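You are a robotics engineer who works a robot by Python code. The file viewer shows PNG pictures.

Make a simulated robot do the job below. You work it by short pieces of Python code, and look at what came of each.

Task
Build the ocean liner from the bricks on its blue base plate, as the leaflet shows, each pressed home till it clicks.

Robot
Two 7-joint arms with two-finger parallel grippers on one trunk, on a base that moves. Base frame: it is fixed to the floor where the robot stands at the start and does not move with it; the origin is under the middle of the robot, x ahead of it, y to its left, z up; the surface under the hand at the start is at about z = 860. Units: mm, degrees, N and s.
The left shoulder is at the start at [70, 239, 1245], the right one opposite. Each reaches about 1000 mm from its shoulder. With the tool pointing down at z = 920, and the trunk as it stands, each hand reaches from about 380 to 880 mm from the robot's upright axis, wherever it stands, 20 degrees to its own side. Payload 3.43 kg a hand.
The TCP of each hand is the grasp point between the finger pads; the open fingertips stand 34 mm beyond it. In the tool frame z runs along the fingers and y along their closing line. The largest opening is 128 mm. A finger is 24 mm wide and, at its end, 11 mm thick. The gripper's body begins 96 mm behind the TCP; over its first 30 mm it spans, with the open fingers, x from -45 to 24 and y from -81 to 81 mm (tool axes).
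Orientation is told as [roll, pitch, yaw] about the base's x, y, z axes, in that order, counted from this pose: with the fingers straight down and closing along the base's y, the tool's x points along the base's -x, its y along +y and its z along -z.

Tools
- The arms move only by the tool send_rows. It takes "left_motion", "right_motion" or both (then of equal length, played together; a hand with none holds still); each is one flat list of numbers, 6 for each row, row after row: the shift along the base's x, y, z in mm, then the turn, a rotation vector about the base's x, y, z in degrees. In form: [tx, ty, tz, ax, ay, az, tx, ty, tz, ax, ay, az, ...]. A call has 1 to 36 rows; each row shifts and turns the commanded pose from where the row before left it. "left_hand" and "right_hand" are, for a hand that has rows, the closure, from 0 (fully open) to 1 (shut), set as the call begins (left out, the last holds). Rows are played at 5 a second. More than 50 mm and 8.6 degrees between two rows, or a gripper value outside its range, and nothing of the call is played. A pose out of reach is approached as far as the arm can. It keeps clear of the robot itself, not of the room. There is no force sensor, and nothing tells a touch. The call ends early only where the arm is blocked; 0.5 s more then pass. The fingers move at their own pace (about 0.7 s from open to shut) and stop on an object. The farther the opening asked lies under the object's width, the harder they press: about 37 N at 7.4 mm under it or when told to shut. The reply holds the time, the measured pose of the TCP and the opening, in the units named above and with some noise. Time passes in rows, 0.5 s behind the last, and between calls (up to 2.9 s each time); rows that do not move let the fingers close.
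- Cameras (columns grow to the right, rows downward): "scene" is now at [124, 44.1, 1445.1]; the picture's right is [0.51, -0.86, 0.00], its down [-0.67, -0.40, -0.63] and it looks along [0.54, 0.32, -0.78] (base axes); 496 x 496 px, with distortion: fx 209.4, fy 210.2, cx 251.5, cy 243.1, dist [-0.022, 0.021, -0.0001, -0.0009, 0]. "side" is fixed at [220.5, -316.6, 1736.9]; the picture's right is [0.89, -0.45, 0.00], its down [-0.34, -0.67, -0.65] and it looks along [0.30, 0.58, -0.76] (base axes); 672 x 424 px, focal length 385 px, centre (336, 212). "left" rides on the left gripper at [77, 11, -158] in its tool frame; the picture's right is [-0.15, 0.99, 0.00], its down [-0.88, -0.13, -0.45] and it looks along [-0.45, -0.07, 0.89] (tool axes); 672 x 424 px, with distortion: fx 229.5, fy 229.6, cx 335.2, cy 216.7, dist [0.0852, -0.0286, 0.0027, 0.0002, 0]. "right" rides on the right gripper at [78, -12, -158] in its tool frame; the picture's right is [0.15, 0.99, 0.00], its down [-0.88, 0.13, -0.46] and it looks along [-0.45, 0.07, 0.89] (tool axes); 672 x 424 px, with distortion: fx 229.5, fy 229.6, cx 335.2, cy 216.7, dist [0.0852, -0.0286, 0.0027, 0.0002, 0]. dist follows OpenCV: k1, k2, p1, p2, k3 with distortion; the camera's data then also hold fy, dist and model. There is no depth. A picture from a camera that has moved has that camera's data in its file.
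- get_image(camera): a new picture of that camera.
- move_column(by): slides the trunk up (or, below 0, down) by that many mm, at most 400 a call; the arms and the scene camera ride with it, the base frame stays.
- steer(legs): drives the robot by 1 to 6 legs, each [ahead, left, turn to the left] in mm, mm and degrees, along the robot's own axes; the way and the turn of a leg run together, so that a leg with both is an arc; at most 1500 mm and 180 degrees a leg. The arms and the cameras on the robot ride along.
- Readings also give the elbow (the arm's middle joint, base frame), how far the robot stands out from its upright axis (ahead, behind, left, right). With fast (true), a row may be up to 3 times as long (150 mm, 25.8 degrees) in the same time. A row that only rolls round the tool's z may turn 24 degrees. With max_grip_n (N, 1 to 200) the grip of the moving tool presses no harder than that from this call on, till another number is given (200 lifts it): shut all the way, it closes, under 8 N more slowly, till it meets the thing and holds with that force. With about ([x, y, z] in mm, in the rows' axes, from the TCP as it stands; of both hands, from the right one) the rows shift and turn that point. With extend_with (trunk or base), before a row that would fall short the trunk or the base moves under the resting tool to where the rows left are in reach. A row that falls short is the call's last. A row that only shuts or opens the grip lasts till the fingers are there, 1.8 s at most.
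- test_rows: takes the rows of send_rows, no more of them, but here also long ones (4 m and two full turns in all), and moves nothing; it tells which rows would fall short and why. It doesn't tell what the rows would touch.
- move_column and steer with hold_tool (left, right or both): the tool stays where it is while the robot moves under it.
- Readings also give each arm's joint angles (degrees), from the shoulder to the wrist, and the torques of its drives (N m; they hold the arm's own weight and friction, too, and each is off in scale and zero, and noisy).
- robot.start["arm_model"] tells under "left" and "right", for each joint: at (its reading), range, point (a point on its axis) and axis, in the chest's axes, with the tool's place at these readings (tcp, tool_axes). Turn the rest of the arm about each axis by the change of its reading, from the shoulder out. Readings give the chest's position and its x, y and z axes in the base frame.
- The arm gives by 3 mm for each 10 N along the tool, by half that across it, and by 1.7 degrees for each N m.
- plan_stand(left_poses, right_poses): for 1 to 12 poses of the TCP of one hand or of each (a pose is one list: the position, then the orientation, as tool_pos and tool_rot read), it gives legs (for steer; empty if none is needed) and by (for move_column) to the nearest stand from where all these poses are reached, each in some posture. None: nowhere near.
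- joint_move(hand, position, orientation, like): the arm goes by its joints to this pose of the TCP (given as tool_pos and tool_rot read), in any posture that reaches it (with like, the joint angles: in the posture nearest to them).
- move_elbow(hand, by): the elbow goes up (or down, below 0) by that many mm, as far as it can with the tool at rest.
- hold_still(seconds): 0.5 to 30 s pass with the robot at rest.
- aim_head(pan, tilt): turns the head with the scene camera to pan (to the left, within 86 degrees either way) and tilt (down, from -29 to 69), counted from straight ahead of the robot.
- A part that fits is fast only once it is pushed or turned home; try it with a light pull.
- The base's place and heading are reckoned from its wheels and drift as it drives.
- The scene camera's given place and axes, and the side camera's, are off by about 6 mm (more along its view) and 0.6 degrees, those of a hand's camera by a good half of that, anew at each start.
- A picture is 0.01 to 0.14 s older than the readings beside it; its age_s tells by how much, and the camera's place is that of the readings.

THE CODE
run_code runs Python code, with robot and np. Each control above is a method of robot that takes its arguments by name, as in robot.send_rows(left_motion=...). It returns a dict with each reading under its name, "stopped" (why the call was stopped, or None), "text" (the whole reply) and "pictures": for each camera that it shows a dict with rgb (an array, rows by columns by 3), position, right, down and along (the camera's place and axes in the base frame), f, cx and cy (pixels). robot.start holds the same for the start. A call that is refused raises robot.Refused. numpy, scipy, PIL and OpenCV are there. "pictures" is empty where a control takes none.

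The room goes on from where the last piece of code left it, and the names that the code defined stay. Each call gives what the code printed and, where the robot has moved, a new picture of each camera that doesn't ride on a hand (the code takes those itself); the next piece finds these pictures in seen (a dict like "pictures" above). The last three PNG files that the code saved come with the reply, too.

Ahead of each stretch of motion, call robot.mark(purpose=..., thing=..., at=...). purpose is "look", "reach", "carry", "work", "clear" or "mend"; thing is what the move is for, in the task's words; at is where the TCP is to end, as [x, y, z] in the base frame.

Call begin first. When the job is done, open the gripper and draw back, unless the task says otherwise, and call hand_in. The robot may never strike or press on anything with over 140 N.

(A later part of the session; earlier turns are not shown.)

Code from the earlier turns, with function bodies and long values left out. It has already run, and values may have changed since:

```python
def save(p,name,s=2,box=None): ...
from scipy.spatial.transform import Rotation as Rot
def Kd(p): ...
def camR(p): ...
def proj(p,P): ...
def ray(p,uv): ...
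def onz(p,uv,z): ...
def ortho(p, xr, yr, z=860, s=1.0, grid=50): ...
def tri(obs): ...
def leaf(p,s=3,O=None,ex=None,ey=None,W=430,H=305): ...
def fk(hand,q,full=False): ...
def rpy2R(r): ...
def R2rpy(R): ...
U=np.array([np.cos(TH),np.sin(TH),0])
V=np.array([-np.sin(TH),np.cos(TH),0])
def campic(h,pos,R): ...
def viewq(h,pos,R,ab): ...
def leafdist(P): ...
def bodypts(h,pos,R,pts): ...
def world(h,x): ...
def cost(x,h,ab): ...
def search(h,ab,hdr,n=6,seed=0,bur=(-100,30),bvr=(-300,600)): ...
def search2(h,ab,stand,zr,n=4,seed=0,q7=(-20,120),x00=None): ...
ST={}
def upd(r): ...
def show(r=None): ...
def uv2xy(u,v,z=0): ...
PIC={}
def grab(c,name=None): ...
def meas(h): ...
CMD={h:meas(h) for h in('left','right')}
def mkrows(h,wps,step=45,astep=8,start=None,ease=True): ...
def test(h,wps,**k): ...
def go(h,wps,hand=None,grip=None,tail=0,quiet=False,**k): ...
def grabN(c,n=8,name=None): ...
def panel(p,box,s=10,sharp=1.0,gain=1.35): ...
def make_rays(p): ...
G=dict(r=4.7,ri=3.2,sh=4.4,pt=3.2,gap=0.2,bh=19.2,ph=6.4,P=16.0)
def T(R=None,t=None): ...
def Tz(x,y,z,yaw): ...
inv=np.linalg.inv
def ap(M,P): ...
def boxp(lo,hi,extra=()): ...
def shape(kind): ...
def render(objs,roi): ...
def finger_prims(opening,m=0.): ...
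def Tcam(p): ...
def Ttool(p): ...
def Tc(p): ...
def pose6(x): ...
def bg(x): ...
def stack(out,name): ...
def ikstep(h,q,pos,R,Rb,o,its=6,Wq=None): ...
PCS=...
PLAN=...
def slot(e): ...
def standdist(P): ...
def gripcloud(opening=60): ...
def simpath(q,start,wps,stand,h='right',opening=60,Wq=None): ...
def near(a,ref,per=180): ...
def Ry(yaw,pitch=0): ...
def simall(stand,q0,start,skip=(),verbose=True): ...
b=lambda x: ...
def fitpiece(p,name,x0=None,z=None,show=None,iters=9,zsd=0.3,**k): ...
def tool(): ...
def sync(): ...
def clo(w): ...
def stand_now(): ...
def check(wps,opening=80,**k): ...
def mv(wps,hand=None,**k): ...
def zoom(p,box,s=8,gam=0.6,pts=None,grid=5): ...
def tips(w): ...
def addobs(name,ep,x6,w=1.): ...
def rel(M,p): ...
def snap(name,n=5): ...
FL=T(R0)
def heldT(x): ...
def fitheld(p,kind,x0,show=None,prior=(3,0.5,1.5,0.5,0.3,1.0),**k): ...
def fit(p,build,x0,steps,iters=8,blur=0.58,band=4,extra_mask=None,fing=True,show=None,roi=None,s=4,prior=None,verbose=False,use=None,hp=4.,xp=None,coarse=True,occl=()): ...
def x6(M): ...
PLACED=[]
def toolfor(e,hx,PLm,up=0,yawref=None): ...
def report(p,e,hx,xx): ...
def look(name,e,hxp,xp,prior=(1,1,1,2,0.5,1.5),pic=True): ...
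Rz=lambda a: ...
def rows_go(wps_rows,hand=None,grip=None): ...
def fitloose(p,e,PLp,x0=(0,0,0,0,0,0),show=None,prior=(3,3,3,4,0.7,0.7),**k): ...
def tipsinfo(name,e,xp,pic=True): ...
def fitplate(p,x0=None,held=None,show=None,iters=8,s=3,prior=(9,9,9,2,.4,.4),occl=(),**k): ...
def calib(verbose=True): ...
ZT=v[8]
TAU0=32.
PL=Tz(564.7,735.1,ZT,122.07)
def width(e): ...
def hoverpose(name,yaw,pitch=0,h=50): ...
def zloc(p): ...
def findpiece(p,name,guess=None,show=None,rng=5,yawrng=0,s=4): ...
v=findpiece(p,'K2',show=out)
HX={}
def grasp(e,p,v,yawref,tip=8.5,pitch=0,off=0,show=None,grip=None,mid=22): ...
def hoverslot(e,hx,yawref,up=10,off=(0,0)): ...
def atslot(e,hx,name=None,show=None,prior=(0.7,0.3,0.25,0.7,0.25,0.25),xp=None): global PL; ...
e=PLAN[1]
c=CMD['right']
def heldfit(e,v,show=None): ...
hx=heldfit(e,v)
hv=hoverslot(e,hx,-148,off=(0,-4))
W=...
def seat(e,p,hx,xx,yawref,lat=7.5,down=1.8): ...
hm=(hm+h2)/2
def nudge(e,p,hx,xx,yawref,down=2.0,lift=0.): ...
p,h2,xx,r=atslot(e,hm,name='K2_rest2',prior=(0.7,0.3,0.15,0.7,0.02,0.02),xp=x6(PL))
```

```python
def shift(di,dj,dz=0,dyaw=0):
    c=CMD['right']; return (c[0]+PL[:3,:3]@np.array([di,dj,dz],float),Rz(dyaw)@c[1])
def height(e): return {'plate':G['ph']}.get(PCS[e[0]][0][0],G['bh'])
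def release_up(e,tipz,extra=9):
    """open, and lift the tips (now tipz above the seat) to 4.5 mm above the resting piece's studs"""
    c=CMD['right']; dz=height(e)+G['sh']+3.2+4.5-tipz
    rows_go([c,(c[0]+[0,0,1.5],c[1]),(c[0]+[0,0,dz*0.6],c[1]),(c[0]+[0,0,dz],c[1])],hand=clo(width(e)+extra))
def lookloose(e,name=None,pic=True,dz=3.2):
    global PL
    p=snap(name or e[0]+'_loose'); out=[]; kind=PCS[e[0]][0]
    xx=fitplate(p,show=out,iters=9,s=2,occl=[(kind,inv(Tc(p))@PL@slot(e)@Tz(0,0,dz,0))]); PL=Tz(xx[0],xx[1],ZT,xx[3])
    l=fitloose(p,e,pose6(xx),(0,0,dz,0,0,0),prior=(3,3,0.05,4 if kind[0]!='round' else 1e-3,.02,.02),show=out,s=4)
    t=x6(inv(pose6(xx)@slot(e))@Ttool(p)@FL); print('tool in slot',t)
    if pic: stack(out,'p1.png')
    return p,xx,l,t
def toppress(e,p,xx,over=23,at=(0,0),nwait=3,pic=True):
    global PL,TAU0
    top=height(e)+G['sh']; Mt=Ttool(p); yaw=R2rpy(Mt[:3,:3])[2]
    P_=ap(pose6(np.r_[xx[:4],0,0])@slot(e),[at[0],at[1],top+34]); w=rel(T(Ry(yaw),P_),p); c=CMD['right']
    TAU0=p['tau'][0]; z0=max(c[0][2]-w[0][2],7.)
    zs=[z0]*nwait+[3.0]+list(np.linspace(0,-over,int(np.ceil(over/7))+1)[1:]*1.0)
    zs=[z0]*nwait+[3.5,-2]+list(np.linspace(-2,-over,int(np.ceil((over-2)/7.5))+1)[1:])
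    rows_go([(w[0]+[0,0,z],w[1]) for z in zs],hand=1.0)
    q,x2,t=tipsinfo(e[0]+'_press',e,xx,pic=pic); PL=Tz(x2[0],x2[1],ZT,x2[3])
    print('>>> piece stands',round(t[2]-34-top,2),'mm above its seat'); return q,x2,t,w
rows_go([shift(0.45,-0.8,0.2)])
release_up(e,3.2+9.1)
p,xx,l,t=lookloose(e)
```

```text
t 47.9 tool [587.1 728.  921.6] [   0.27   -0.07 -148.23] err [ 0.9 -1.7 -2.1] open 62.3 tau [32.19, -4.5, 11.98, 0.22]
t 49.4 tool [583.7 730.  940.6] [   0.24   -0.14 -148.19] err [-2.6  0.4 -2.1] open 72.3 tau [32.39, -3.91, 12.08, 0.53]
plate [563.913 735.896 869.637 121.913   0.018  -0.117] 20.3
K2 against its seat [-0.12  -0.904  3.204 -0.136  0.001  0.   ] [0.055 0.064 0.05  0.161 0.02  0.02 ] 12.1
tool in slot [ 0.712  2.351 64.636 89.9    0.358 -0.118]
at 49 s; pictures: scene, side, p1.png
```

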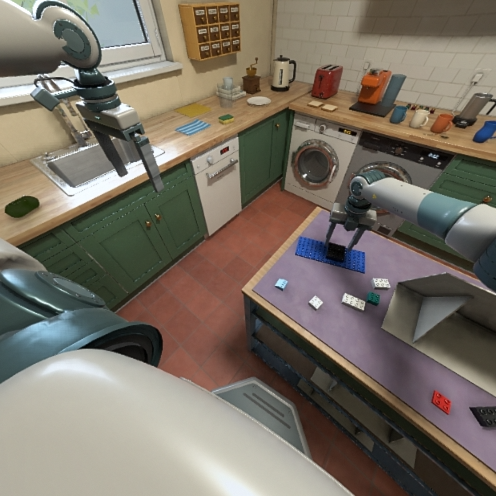

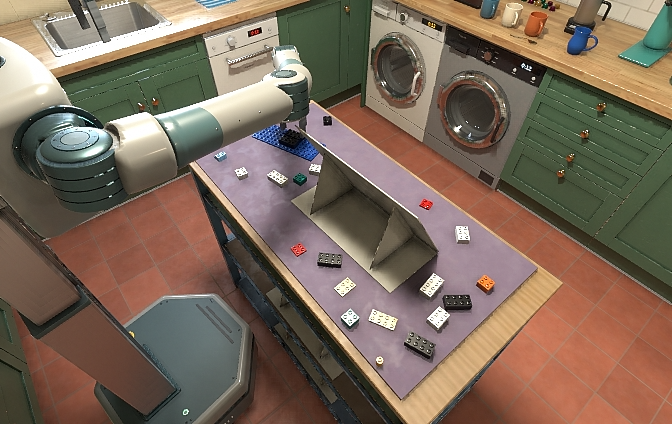

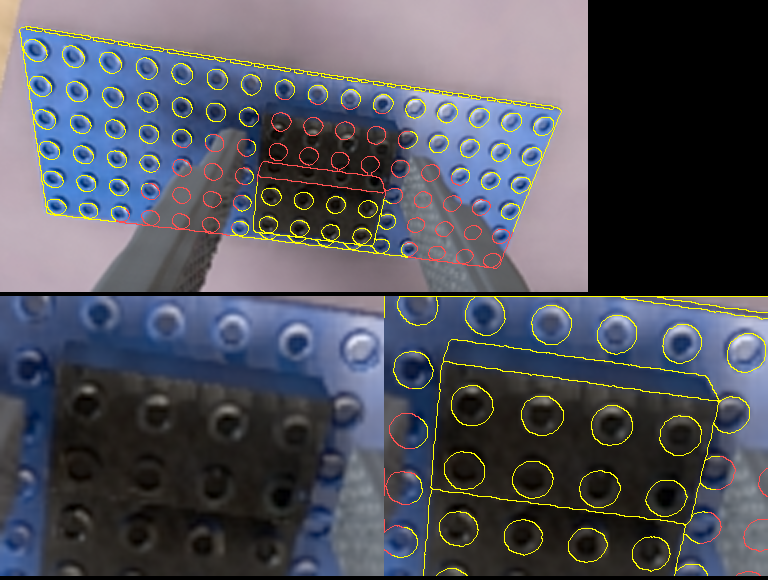

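```python
robot.mark(purpose='work',thing='press the second black 2x4 brick home',at=[586,729,933])
q,xx,t,w=toppress(e,p,xx,over=22)
```

```text
t 51.3 tool [587.1 729.9 936.8] [  -0.11   -0.07 -148.23] err [-1.4 -0.5 23.1] open 0.0 tau [2.46, -0.8, -6.01, -0.89]
plate [565.028 734.162 868.822 121.847   0.049   0.043] 20.6
tool in slot [ 0.68  -0.431 61.548 89.923 -0.153 -0.017] force 48.6
>>> piece stands 3.95 mm above its seat
at 51 s; pictures: scene, side, p1.png
```

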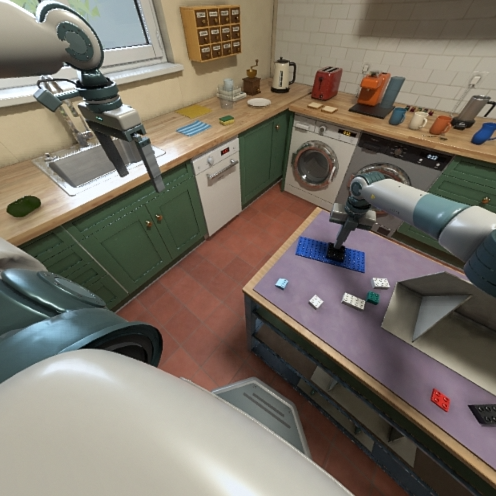

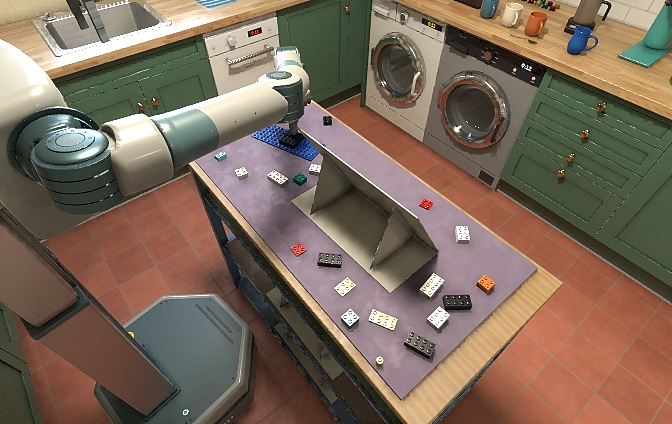

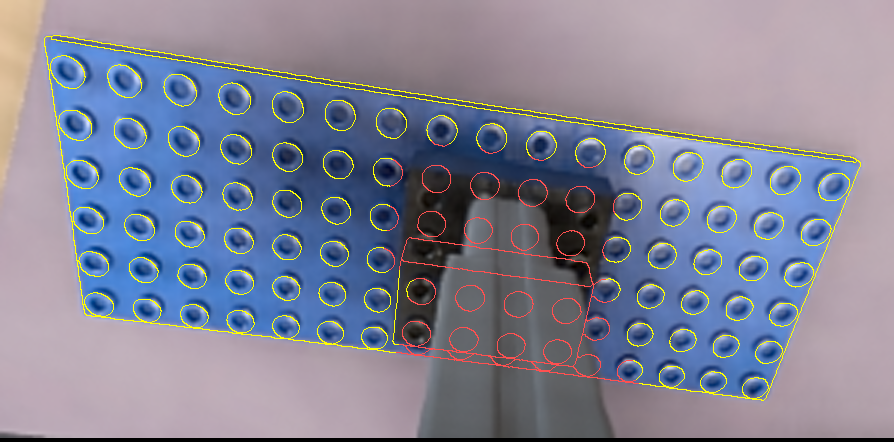

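```python
out=[]
l=fitloose(q,e,pose6(xx),(0,-0.5,3.9,0,0,0),prior=(3,3,0.05,4,.02,.02),show=out,s=6,iters=10)
l=fitloose(q,e,pose6(xx),(0,-0.5,3.9,0,0,0),prior=(3,3,0.2,4,3,3),show=out,s=6,iters=10)
# the first brick, same way, while it rested (3.2 up) and once seated
for n,x0,dz in [('a1h',None,3.2),('a1i',None,3.2),('a1j',None,0),('a1k',None,0)]:
    pp=PIC[n]; sv=PLACED[:]; PLACED.clear()
    x_=fitplate(pp,np.r_[565.6,735.5,868.7,122,0,0],iters=8,occl=[(PCS['K1'][0],inv(Tc(pp))@PL@slot(PLAN[0]))])
    fitloose(pp,PLAN[0],pose6(x_),(0,0,dz,0,0,0),prior=(3,3,0.05,4,.02,.02),iters=8); PLACED[:]=sv
    print(n,x6(inv(pose6(x_)@slot(PLAN[0]))@Ttool(pp)@FL))
stack(out,'p1.png')
```

```text
K2 against its seat [ 0.055 -0.923  3.896  0.011 -0.    -0.   ] [0.072 0.087 0.05  0.221 0.02  0.02 ] 13.1
K2 against its seat [ 0.627 -1.134  3.85  -0.842 -0.811 -2.513] [0.199 0.175 0.189 0.316 0.54  0.776] 13.0
plate [566.088 735.562 869.084 122.012  -0.141  -0.191] 26.1
K1 against its seat [0.115 0.26  3.191 0.193 0.003 0.   ] [0.065 0.049 0.05  0.117 0.02  0.02 ] 12.4
a1h [-4.795  2.113 61.356 89.952  0.314 -0.067]
plate [565.601 735.081 869.254 122.026  -0.089  -0.233] 25.3
K1 against its seat [ 0.195  0.318  3.196 -0.179  0.001  0.   ] [0.07  0.058 0.05  0.137 0.02  0.02 ] 13.9
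a1i [ 0.665  0.883 60.816 89.926  0.032  0.34 ]
plate [565.588 735.502 868.284 122.079  -0.057  -0.19 ] 25.4
K1 against its seat [ 0.227  0.281 -0.008 -0.193  0.002  0.   ] [0.077 0.054 0.05  0.128 0.02  0.02 ] 12.4
a1j [ 0.758  0.686 57.622 89.904  0.14   0.276]
plate [566.101 736.745 869.007 121.99   -0.161  -0.248] 25.7
K1 against its seat [ 0.163  0.269 -0.011 -0.09   0.002  0.   ] [0.072 0.054 0.05  0.125 0.02  0.02 ] 15.6
a1k [ 0.64   1.492 63.373 89.958  0.072  0.135]
at 51 s; pictures: p1.png
```

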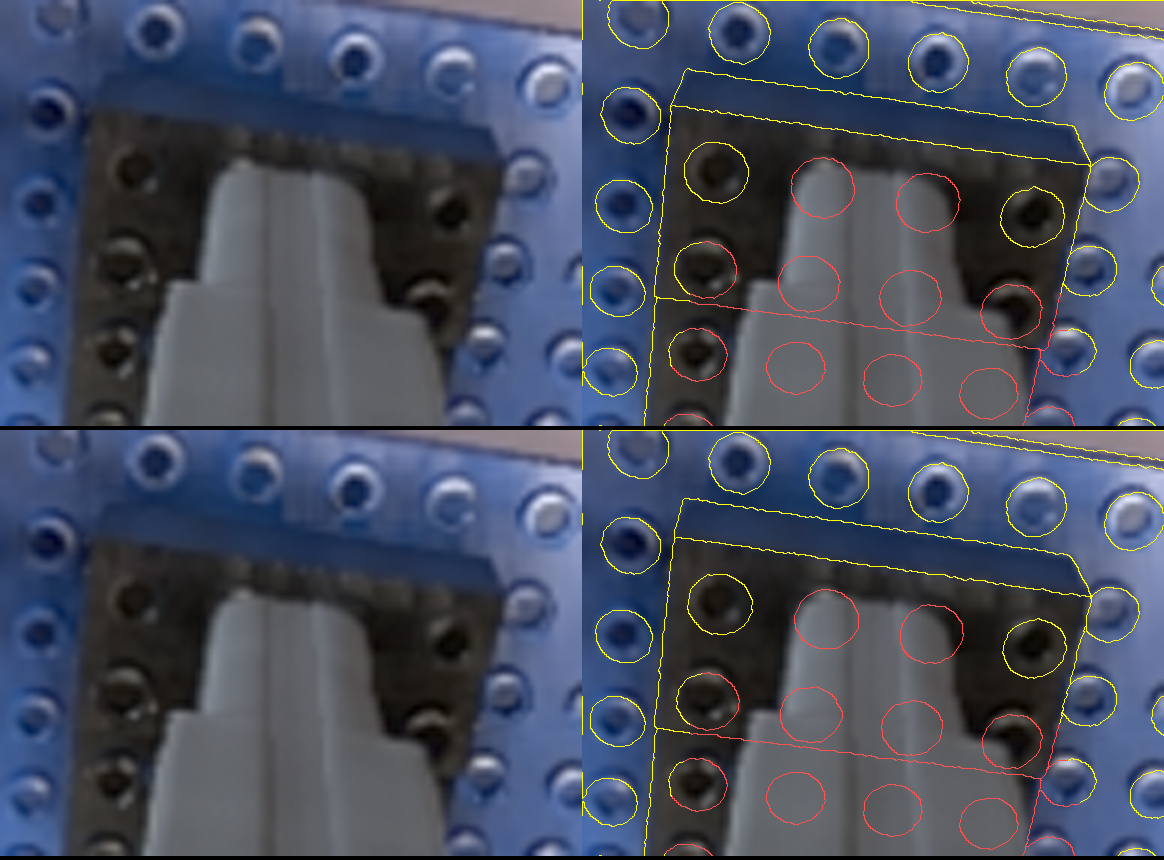

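```python
robot.mark(purpose='mend',thing='slide the second black brick onto its studs',at=[586,729,936])
ZP=868.6; ZT=869.7
rows_go([shift(0,0,10),shift(0,0.8,19),shift(0,2.0,20),shift(0,2.8,20)])
q,xx,t=tipsinfo('K2_slide',e,xx); print(t[2]-57.6)
out=[]; l=fitloose(q,e,pose6(xx),(0,0,t[2]-57.6,0,0,0),prior=(3,3,0.05,4,.02,.02),show=out,s=5,iters=10); stack(out,'p2.png')
```

```text
t 52.2 tool [586.9 729.8 936.9] [  -0.14    0.01 -148.22] err [0.8 0.8 3.2] open 0.0 tau [25.14, -1.03, 5.85, 1.06]
plate [565.016 734.128 868.782 121.89   -0.147   0.009] 20.2
tool in slot [ 0.701 -0.466 61.637 89.893 -0.149 -0.142] force 11.8
4.0372818842824
K2 against its seat [ 0.062 -0.923  4.031 -0.132 -0.    -0.001] [0.072 0.086 0.05  0.231 0.02  0.02 ] 13.1
at 52 s; pictures: scene, side, p1.png, p2.png
```

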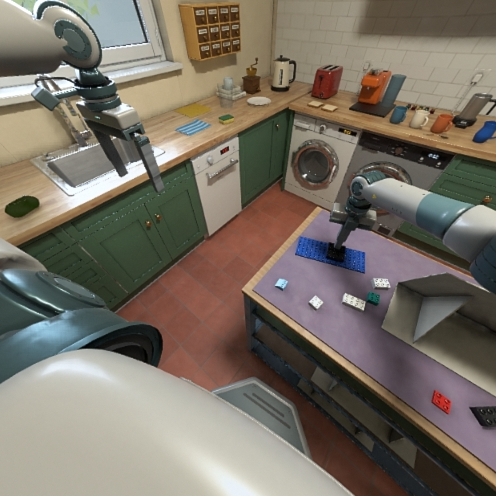

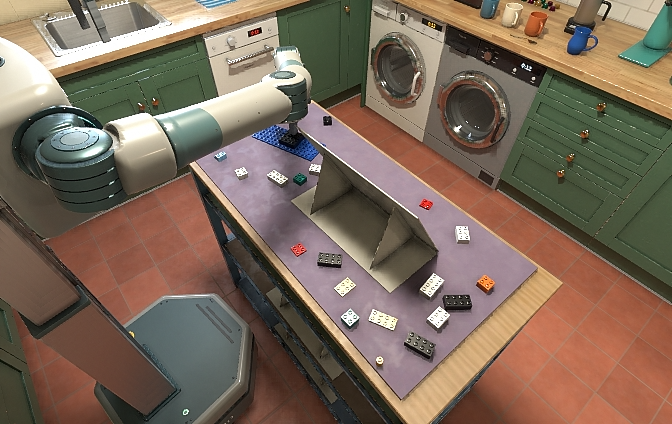

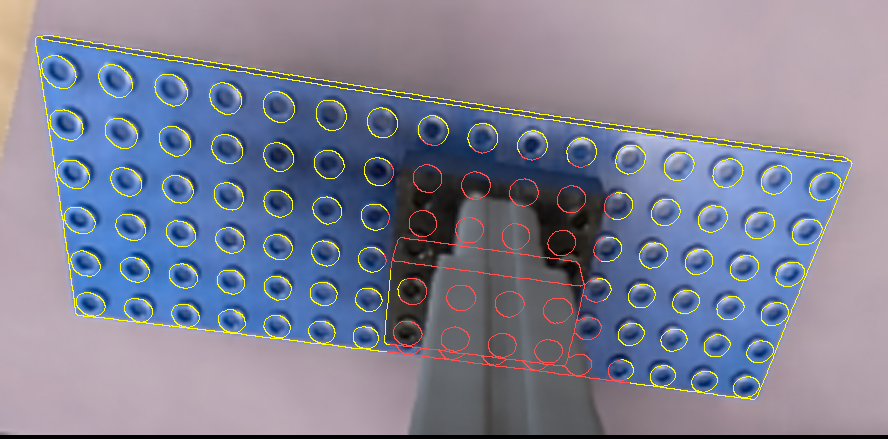

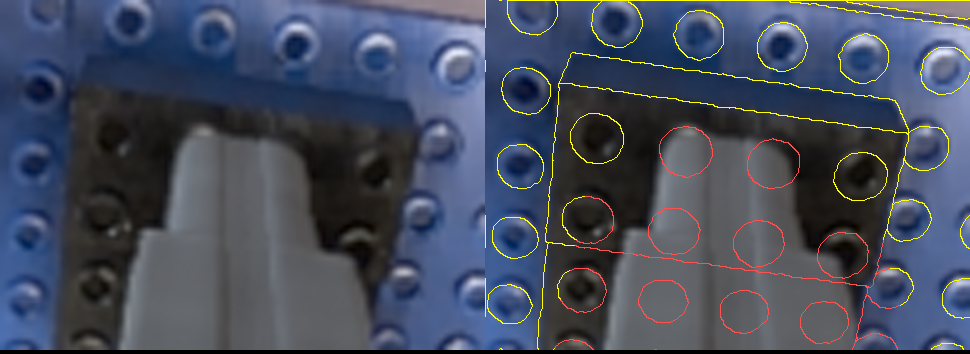

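```python
rows_go([shift(0,1.2,1.5),shift(0,2.5,2.0)])
q,xx,t=tipsinfo('K2_slide',e,xx); print(t[2]-57.6)
out=[]; l=fitloose(q,e,pose6(xx),(0,0,t[2]-57.6,0,0,0),prior=(3,3,0.05,4,.02,.02),show=out,s=5,iters=10); stack(out,'p2.png')
```

```text
t 53.1 tool [584.6 728.3 937.8] [  -0.19    0.21 -148.25] err [0.6 0.7 2.1] open 0.0 tau [27.69, -2.63, 9.4, 0.36]
plate [562.942 732.959 869.669 121.71   -0.103  -0.109] 20.2
tool in slot [ 0.79  -0.093 61.711 90.043 -0.085  0.104] force 7.6
4.111379738638696
K2 against its seat [ 0.101 -0.752  4.108  0.227 -0.    -0.   ] [0.072 0.086 0.05  0.228 0.02  0.02 ] 14.0
at 53 s; pictures: scene, side, p1.png, p2.png
```

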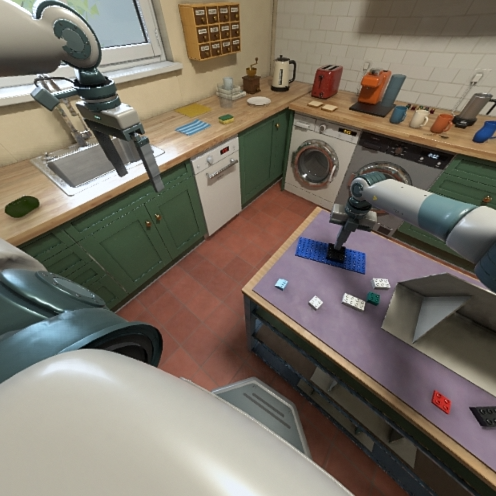

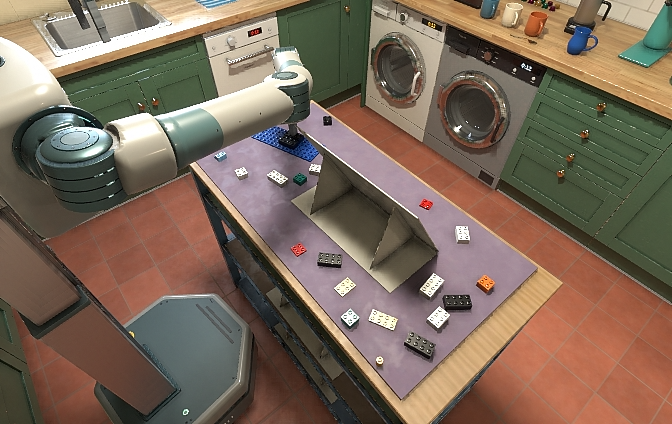

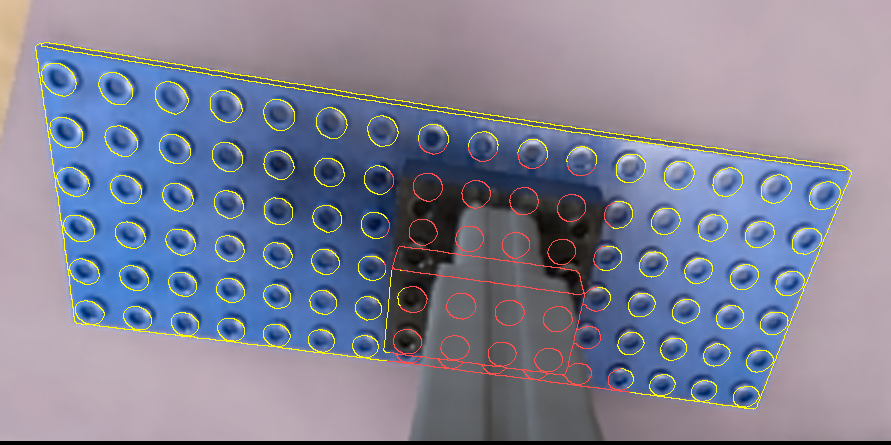

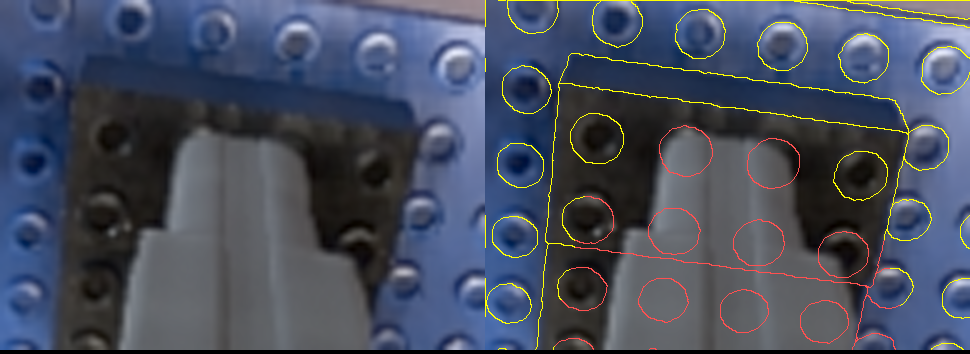

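```python
ROWS=[]; _sr=robot.send_rows
def send_logged(**kw):
    st=(CMD['right'][0].copy(),CMD['right'][1].copy()); q0=list(ST['right_joint angles'])
    r=robot.send_rows(**kw); ROWS.append(dict(start=st,q0=q0,rows=np.array(kw['right_motion']).reshape(-1,6),t=r['time_s'],read=(r['right_tool_pos'],r['right_tool_rot']),q=r['right_joint angles'],impl=tool(),stand=stand_now())); return r
def rows_go(wps_rows,hand=None,grip=None):
    c=CMD['right']; rows=[]
    for P_,R_ in wps_rows:
        rows+=list(np.array(P_,float)-c[0])+list(np.degrees(Rot.from_matrix(R_@c[1].T).as_rotvec())); c=(np.array(P_,float),R_)
    kw=dict(right_motion=[float(v) for v in rows])
    if hand is not None: kw['right_hand']=float(hand)
    if grip is not None: kw['max_grip_n']=grip
    r=upd(send_logged(**kw))
    if r['stopped']: print('STOPPED',r['stopped'],r['text']); sync(); raise RuntimeError('stopped')
    CMD['right']=c; p_,R_=tool()
    print('t',r['time_s'],'tool',np.round(p_,1),np.round(R2rpy(R_),2),'err',np.round(p_-c[0],1),'open',ST['right_opening'],'tau',ST['right_joint torques'][:4],'q',np.round(ST['right_joint angles']).astype(int))
    return r
def mv(wps,hand=None,tail=0,**k):
    rows,end,Q,sl=mkrows('right',wps,**k); L=list(zip(Q[1:],sl.as_matrix()[1:]))+[end]*tail
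    for i in range(0,len(L),36): r=rows_go(L[i:i+36],hand=hand)
    print('   elbow',np.round([np.dot(ST['right_elbow'],U),np.dot(ST['right_elbow'],V),ST['right_elbow'][2]])); return r
PL=Tz(xx[0],xx[1],ZP,xx[3])
rows_go([shift(0,-0.5,9)])
c=CMD['right']
rows_go([c,shift(-0.7,-1,0),shift(-0.7,-1,0),shift(-0.7,-1,-9),shift(-0.7,-1,-17),shift(-0.7,-1,-20)],hand=clo(73))
p=snap('K2_re'); out=[]
xx=fitplate(p,show=out,iters=9,s=2,occl=[(PCS['K2'][0],inv(Tc(p))@PL@slot(e)@Tz(0,0,4,0))]); PL=Tz(xx[0],xx[1],ZP,xx[3])
l=fitloose(p,e,pose6(xx),(0,-0.7,4,0,0,0),prior=(3,3,0.05,4,.02,.02),show=out,s=4); stack(out,'p1.png')
print('tool in slot',x6(inv(pose6(xx)@slot(e))@Ttool(p)@FL))
```

```text
t 53.8 tool [583.8 726.5 943.7] [  -0.39   -0.06 -148.15] err [-0.7 -1.4 -1. ] open 0.0 tau [33.61, -2.26, 12.81, 0.39] q [  82    4 -100   58  -92   77   44]
t 55.8 tool [585.1 728.6 924.3] [  -0.19   -0.23 -148.17] err [-0.5  0.8 -0.4] open 73.0 tau [30.71, -3.14, 11.18, 0.36] q [  80    3 -100   55  -92   76   42]
plate [562.318 732.454 868.566 121.746  -0.014  -0.045] 20.0
K2 against its seat [-0.077 -0.189  3.982  0.014  0.002 -0.001] [0.043 0.05  0.049 0.118 0.02  0.02 ] 8.2
tool in slot [ 0.744 -1.384 49.318 90.085 -0.148 -0.244]
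at 56 s; pictures: scene, side, p1.png
```

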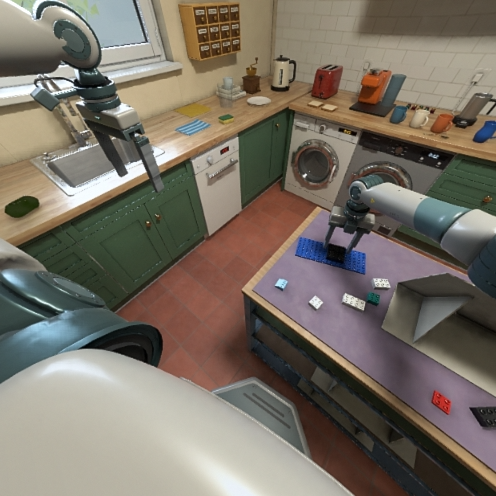

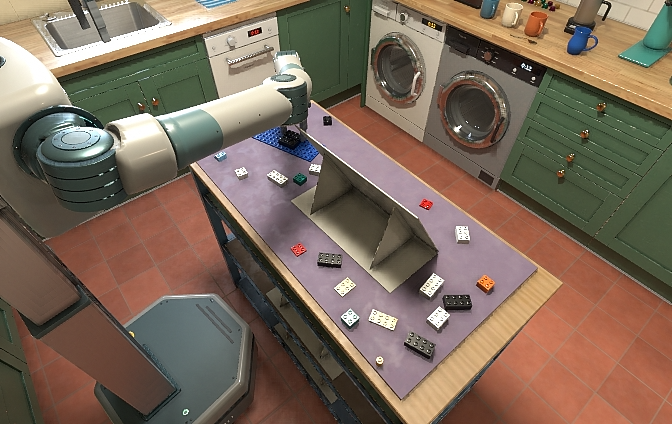

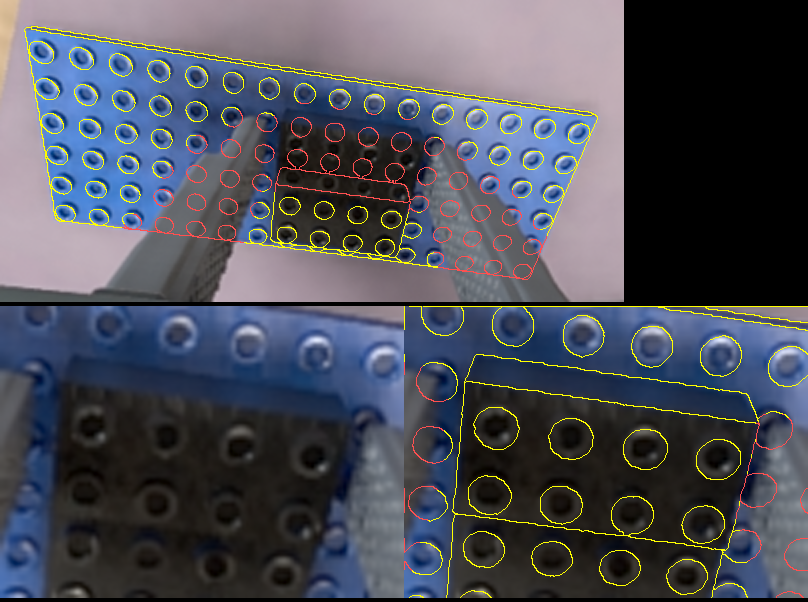

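```python
l=fitloose(p,e,pose6(xx),(0,0,3.5,0,0,0),prior=(3,3,2,4,.02,.02))
robot.mark(purpose='work',thing='press the second black 2x4 brick home',at=[585,728,917])
TAU0=31.5
rows_go([shift(-0.5,0.3,-3)])
rows_go([CMD['right']],hand=1.0)
hg=np.array([1.2,-0.1,-43,90,0,0])
p,h2,xx,r=atslot(e,hg,name='K2_re2',prior=(2,0.3,1,1,0.02,0.02),xp=x6(PL))
t=x6(inv(pose6(xx)@slot(e))@Ttool(p)@FL); print('tool in slot',t); t0_=t[2]
```

```text
K2 against its seat [-0.07   0.152  3.117  0.056  0.002 -0.001] [0.043 0.109 0.252 0.119 0.02  0.02 ] 8.1
t 56.3 tool [586.3 727.5 921.2] [  -0.23   -0.14 -148.18] err [ 0.6  0.3 -0.5] open 73.0 tau [30.74, -2.82, 11.61, -0.29] q [  80    3 -100   55  -92   76   42]
t 57.4 tool [586.  727.6 921.1] [  -0.15   -0.19 -148.16] err [ 0.3  0.4 -0.6] open 62.5 tau [32.29, -2.93, 10.95, 0.27] q [  80    3 -100   55  -92   76   42]
held [  1.616   0.043 -42.933  90.224  -0.002   0.001] [0.2   0.091 0.497 0.155 0.02  0.02 ] 8.2
plate [562.736 732.181 869.061 121.799  -0.015  -0.036] 19.4
piece against its seat: dx,dy,dz,yaw,roll,pitch [-0.05  0.36  2.74  0.26 -0.2   0.11]
tool in slot [-0.093 -1.404 45.667 90.037 -0.113 -0.2  ]
at 57 s; pictures: scene, side, p1.png
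```

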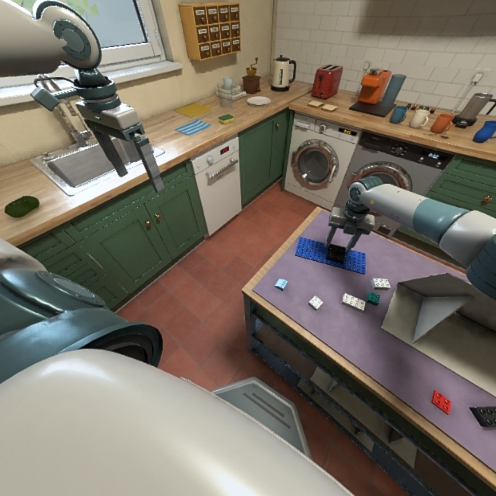

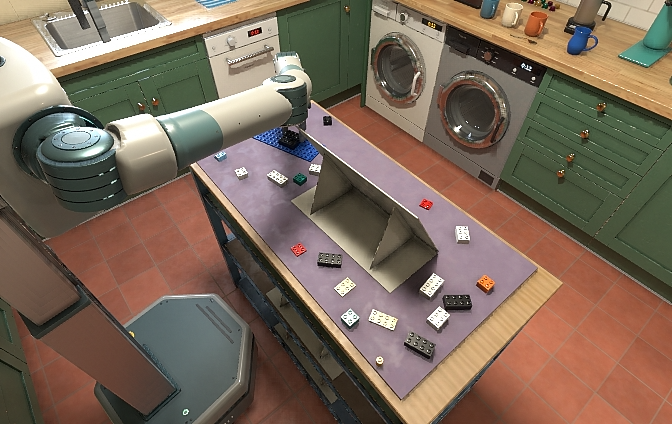

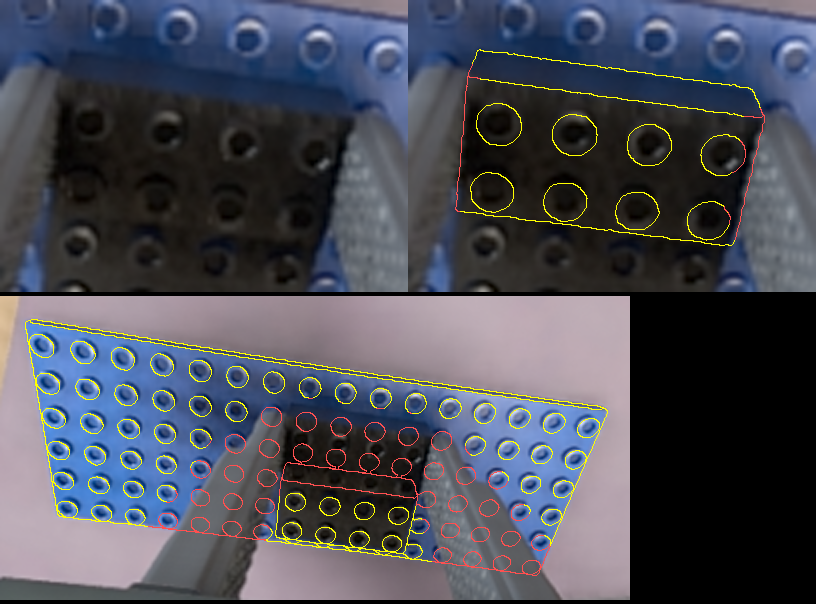

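```python
for dz in (9,4,4,3):
    rows_go([shift(0,0,-dz/2),shift(0,0,-dz)] if dz>5 else [shift(0,0,-dz)])
    p,xx,t=tipsinfo('K2_pr',e,xx,pic=False)
    if t[2]<t0_-1.5: break
p,h3,xx,r=atslot(e,h2,name='K2_pr',prior=(2,0.3,2,1,0.02,0.02),xp=x6(PL))
```

```text
t 58.2 tool [584.9 727.7 921.6] [  -0.21   -0.24 -148.19] err [-0.8  0.5  8.9] open 62.5 tau [22.29, -3.2, 5.94, -1.49] q [  80    2 -100   53  -92   76   41]
plate [561.492 732.3   870.332 121.755   0.091  -0.067] 19.6
tool in slot [-0.127 -1.382 44.906 90.052 -0.143 -0.154] force 15.0
t 58.7 tool [585.1 728.5 916.8] [  -0.24   -0.07 -148.19] err [-0.5  1.3  8. ] open 62.5 tau [20.34, -3.21, 4.06, -0.26] q [  80    2 -100   53  -92   75   41]
plate [561.89  733.222 867.608 121.77   -0.118  -0.085] 19.4
tool in slot [-0.142 -1.384 42.734 90.043 -0.154 -0.193] force 18.1
held [  1.924   0.151 -43.736  89.929  -0.004   0.001] [0.204 0.09  0.536 0.143 0.02  0.02 ] 7.0
plate [561.893 733.225 867.613 121.77   -0.134  -0.084] 19.6
piece against its seat: dx,dy,dz,yaw,roll,pitch [-0.18  0.69 -1.01 -0.03 -0.21  0.16]
at 59 s; pictures: scene, side, p1.png
```

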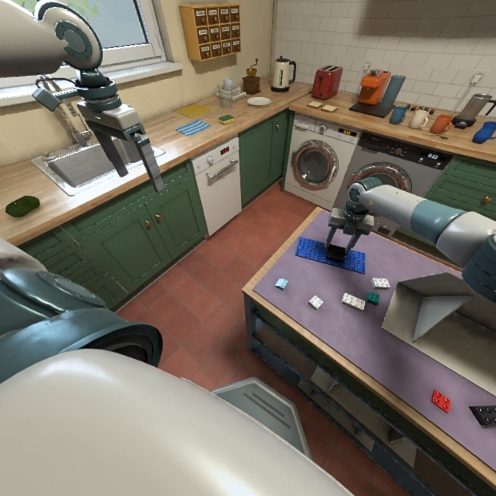

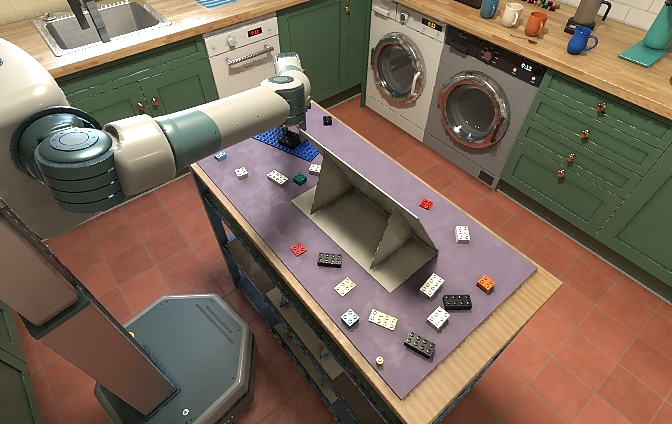

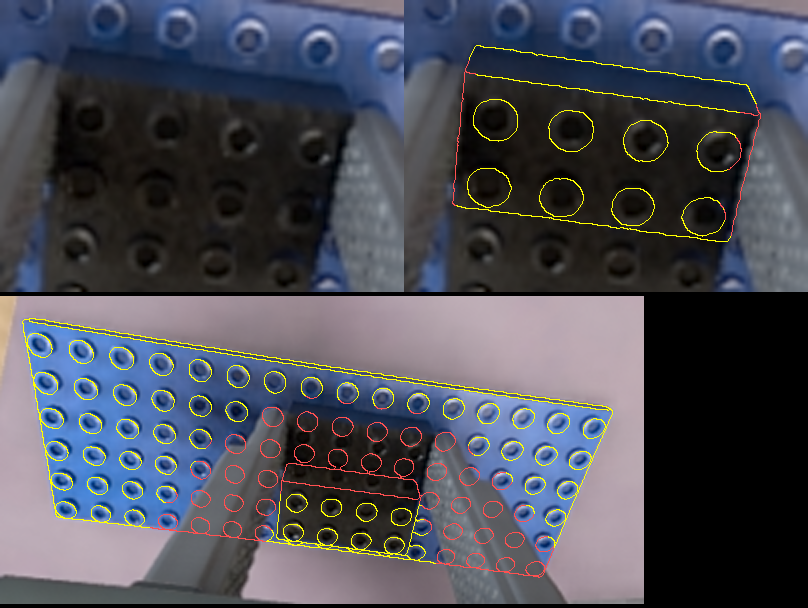

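```python
rows_go([shift(0,0,-7)])
p,xx,t=tipsinfo('K2_pr',e,xx,pic=False); tp=t[2]
rows_go([shift(0,0,9),shift(0,0,17),shift(0,0,19.5)])
p,x2,t=tipsinfo('K2_pull',e,xx); print('drop',t0_-tp,'tool rose against the plate by',t[2]-tp,'plate z',x2[2])
```

```text
t 59.4 tool [585.5 729.  916.5] [  -0.19    0.22 -148.17] err [-0.2  1.8 14.8] open 62.5 tau [12.43, -2.28, -1.4, 0.65] q [  79    2 -100   53  -92   75   41]
plate [562.428 733.747 868.065 121.794   0.062  -0.041] 20.3
tool in slot [-0.134 -1.074 42.028 90.037 -0.147  0.282] force 31.0
t 60.4 tool [585.7 728.2 919.5] [  -0.13    0.1  -148.16] err [ 0.   1.  -1.7] open 62.5 tau [33.17, -2.74, 11.93, 1.59] q [  80    3 -100   55  -92   75   42]
plate [562.602 732.851 871.169 121.8     0.152   0.016] 19.8
tool in slot [-0.139 -1.072 42.006 90.036 -0.144  0.255] force -2.7
drop 3.6391631763627856 tool rose against the plate by -0.02189058717272019 plate z 871.1689578314798
at 60 s; pictures: scene, side, p1.png
```

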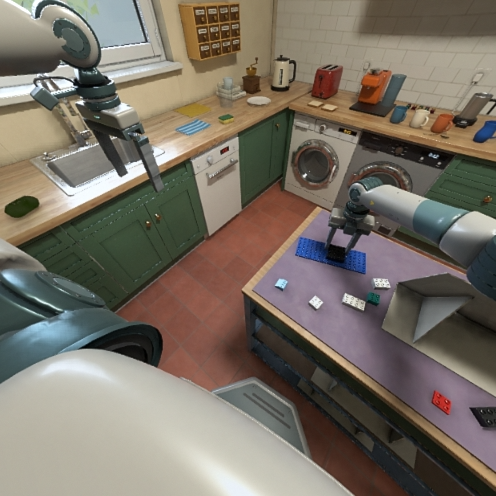

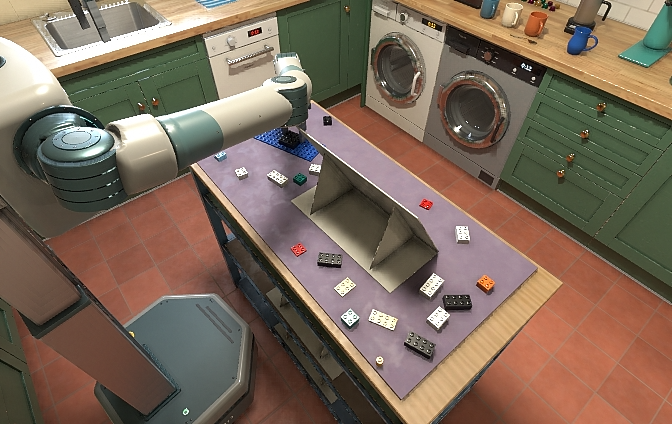

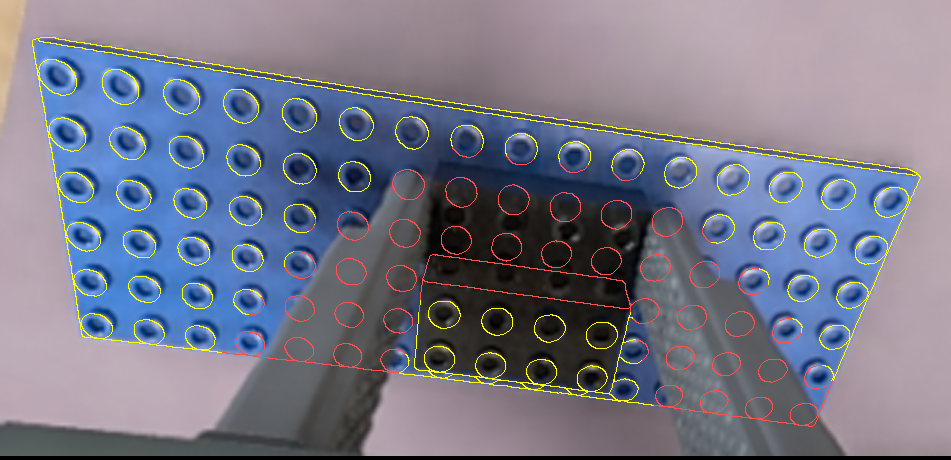

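```python
PLACED.append(e); PL=Tz(562.4,733.0,ZP,121.8)
rows_go([shift(0,0,-2.5)])
robot.mark(purpose='clear',thing='second black 2x4 brick',at=[586,728,950])
c=CMD['right']; rows_go([c,(c[0]+[0,0,8],c[1]),(c[0]+[0,0,32],c[1])],hand=clo(78))
PLAN[2]=('K4',4,3,0,90,'j'); PLAN[3]=('K5',10,3,0,90,'j'); PLAN[4]=('K3',13,3,0,0,'j')
for n in ['K3','K4','K5','T3','T4','Wb','Lb','Gb','Y','Ra','Wc','Rb']:
    k,x,y,hd=PCS[n]; PCS[n]=(k,x+0,y+4,hd)
hv=hoverpose('K4',-149)
W=[(uv2xy(660,545,968),Ry(-138)),(uv2xy(520,470,965),Ry(-112)),(uv2xy(472,350,960),Ry(-95)),(uv2xy(468,100,960),Ry(-95)),(uv2xy(470,-80,960),Ry(-108)),(uv2xy(490,-175,958),Ry(-132)),hv]
check(W)
```

```text
t 60.9 tool [585.5 726.8 918.7] [  -0.11   -0.01 -148.18] err [-0.2 -0.4 -0. ] open 62.5 tau [32.29, -4.03, 11.27, 1.18] q [  80    3 -100   55  -92   75   42]
t 62.3 tool [585.8 726.  950.4] [  -0.19    0.   -148.28] err [ 0.1 -1.2 -0.3] open 78.2 tau [32.55, -3.96, 12.12, 0.25] q [ 82   4 -99  58 -91  77  44]
sim [  98.   94. -118.   86.  -89.   70.  -17.] {'err': np.float64(0.0), 'grip': 31, 'arm': 53, 'jm': (8, 4), 'n': 24, 'elb': array([ 198., -189., 1305.])}
24 rows: every row is in reach
at 62 s; pictures: scene, side
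```

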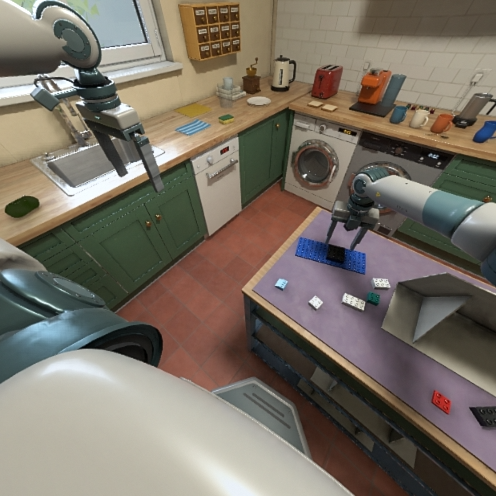

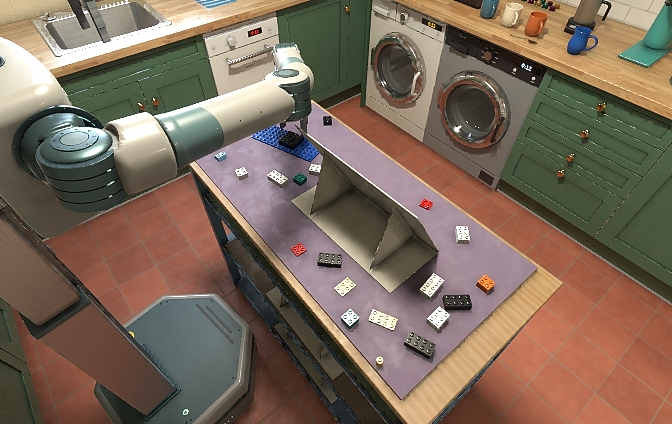

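```python
robot.mark(purpose='reach',thing='black 2x4 brick (step 3)',at=[552,-93,912])
mv(W)
p=snap('k4h'); save(p,'right.png',2); out=[]
v=findpiece(p,'K4',show=out,rng=7.5,yawrng=5)
for n in ['K5','Wb','Lb']:
    try: findpiece(p,n,show=out,rng=7.5,yawrng=5,s=3)
    except Exception as ex_: print(n,ex_)
stack(out,'p1.png')
```

```text
t 68.3 tool [552.2 -92.6 951.7] [   0.01    0.07 -148.78] err [ 0.2  0.4 -2. ] open 78.2 tau [8.67, -5.31, 14.69, -0.49] q [  96   92 -118   86  -88   68  -17]
   elbow [ 202. -188. 1310.]
K4 [551.066 -89.534 869.257 -58.621] [0.069 0.05  0.222 0.096] 18.1 moved [-0.9  3.5  0.4]
K5 [703.257 -52.288 869.978 -26.648] [0.178 0.135 0.455 0.263] 27.1 moved [ 1.3 -6.3 -2.6]
Wb [627.577 -56.336 869.167  16.46 ] [0.018 0.021 0.119 0.045] 15.7 moved [-2.4  2.7  8.5]
Lb [665.789  21.991 868.651  21.014] [0.026 0.048 0.195 0.066] 15.9 moved [-2.2  1.   4. ]
at 68 s; pictures: scene, side, right.png, p1.png
```

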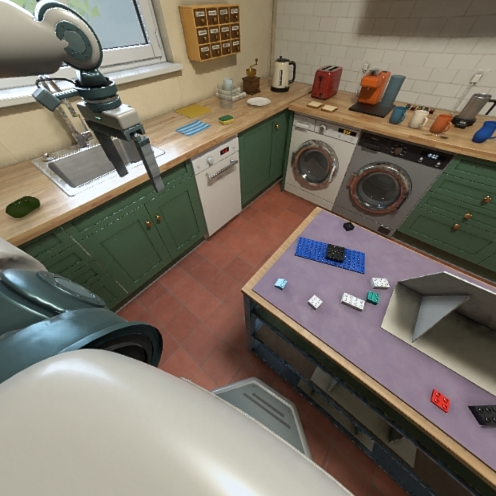

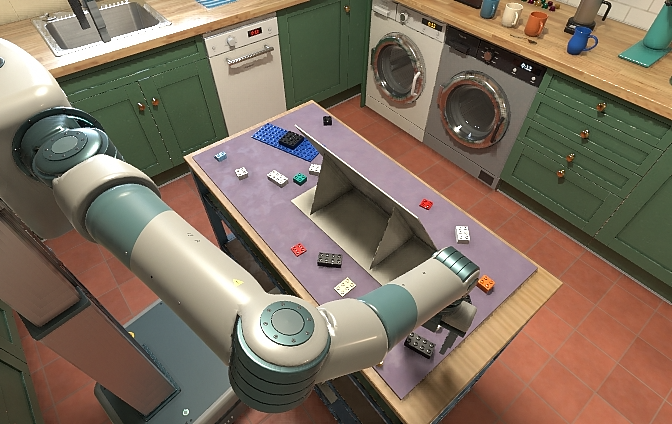

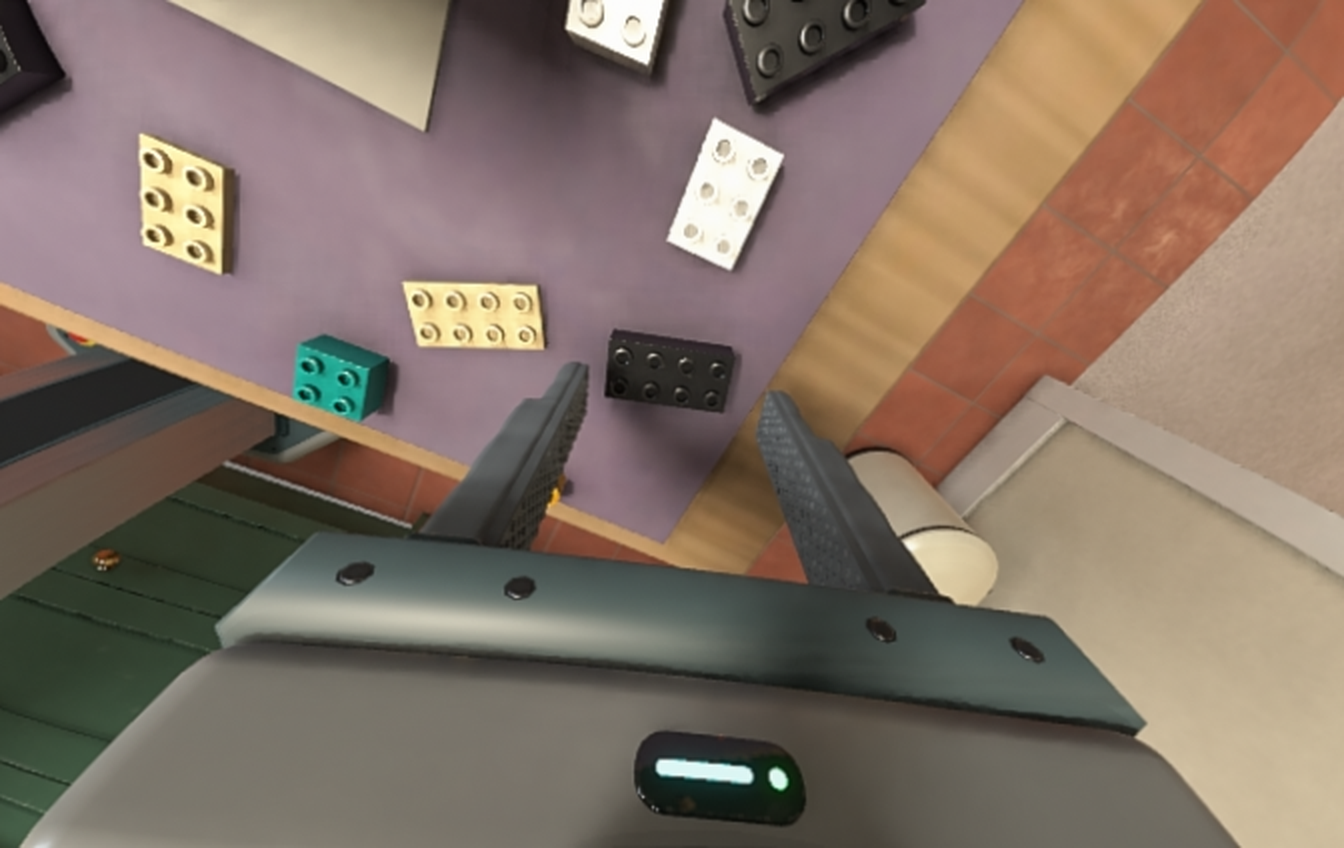

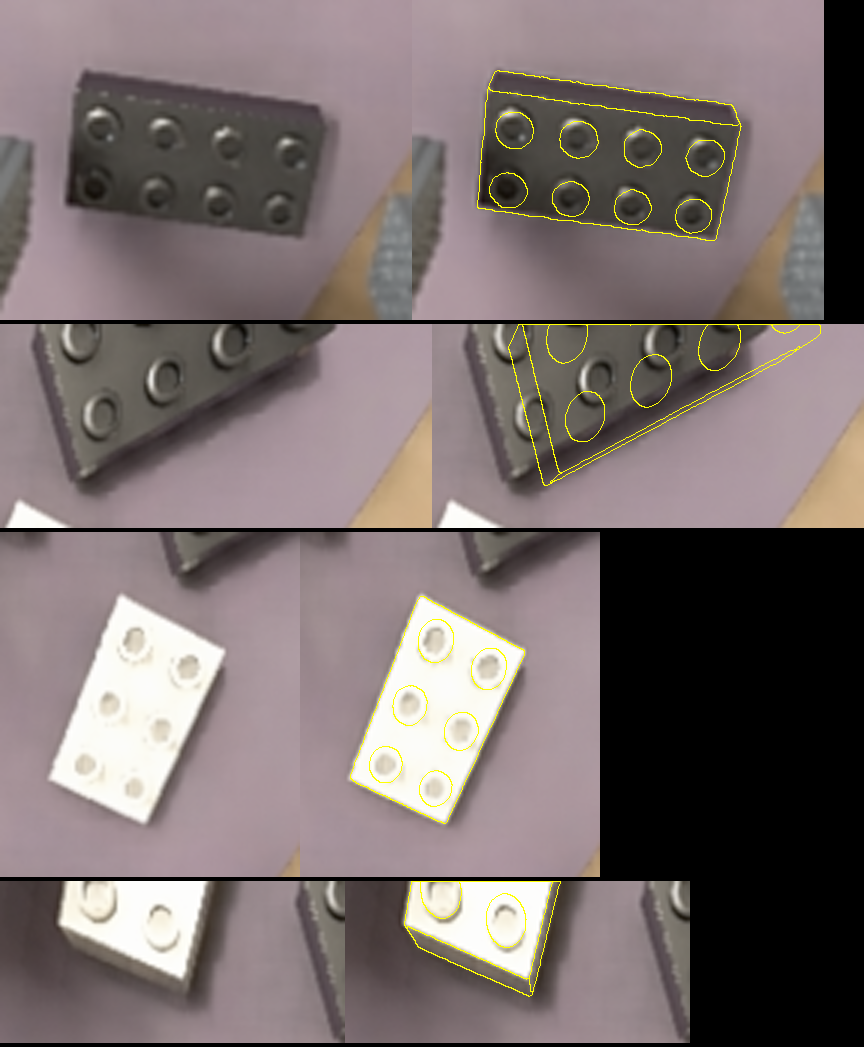

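```python
out=[]
findpiece(p,'K5',guess=(700,-44,-22),show=out,rng=5,yawrng=5,s=3)
for n in ['T3','T4','Gb']: findpiece(p,n,show=out,rng=7.5,yawrng=5,s=3)
k,x,y,hd=PCS['T3']
def bb(v):
    G['ph']=v[4]; G['sh']=v[5]; return [(shape(k),inv(Tc(p))@Tz(*v[:4]),0)]
print('thin plate',fit(p,bb,[x,y,zloc(p),hd,6.4,4.4],[.4,.4,.6,.8,.5,.5],iters=10,coarse=False)); G['ph']=6.4; G['sh']=4.4
e=PLAN[2]
hx=grasp(e,p,v,-149,tip=9,show=out); stack(out,'p1.png')
```

```text
K5 [693.563 -47.704 869.517 -26.708] [0.124 0.1   0.415 0.171] 27.1 moved [-6.4 -3.7 -4.7]
T3 [470.276 122.871 868.8    15.348] [0.096 0.11  0.16  0.054] 21.4 moved [5.3 0.9 3.3]
T4 [510.42    2.463 869.812 -51.16 ] [0.066 0.032 0.149 0.051] 17.2 moved [-1.6  1.5  1.8]
Gb [438.669  38.365 868.475  15.72 ] [0.241 0.114 0.311 0.159] 20.2 moved [1.7 2.4 5.7]
thin plate (array([470.356, 122.767, 866.823,  15.414,   8.737,   3.895]), array([0.083, 0.095, 0.221, 0.043, 0.171, 0.035]), 18.539633231393474)
t 69.4 tool [550.2 -91.1 912.9] [   0.01   -0.01 -148.83] err [-0.7 -1.1 -1.3] open 78.2 tau [9.57, -3.88, 12.32, -0.92] q [  92   90 -120   84  -87   61  -17]
t 70.3 tool [550.4 -89.2 912.8] [  -0.12   -0.14 -148.88] err [-0.4  0.7 -1.5] open 62.2 tau [10.3, -4.62, 13.11, -0.89] q [  92   90 -120   84  -87   62  -17]
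held [  0.043   0.028 -44.33   90.231   0.127  -0.121] [0.071 0.042 0.19  0.063 0.02  0.02 ] 16.5
expected [ -0.473  -0.1   -43.392  90.261   0.137  -0.121]
at 70 s; pictures: scene, side, p1.png
```

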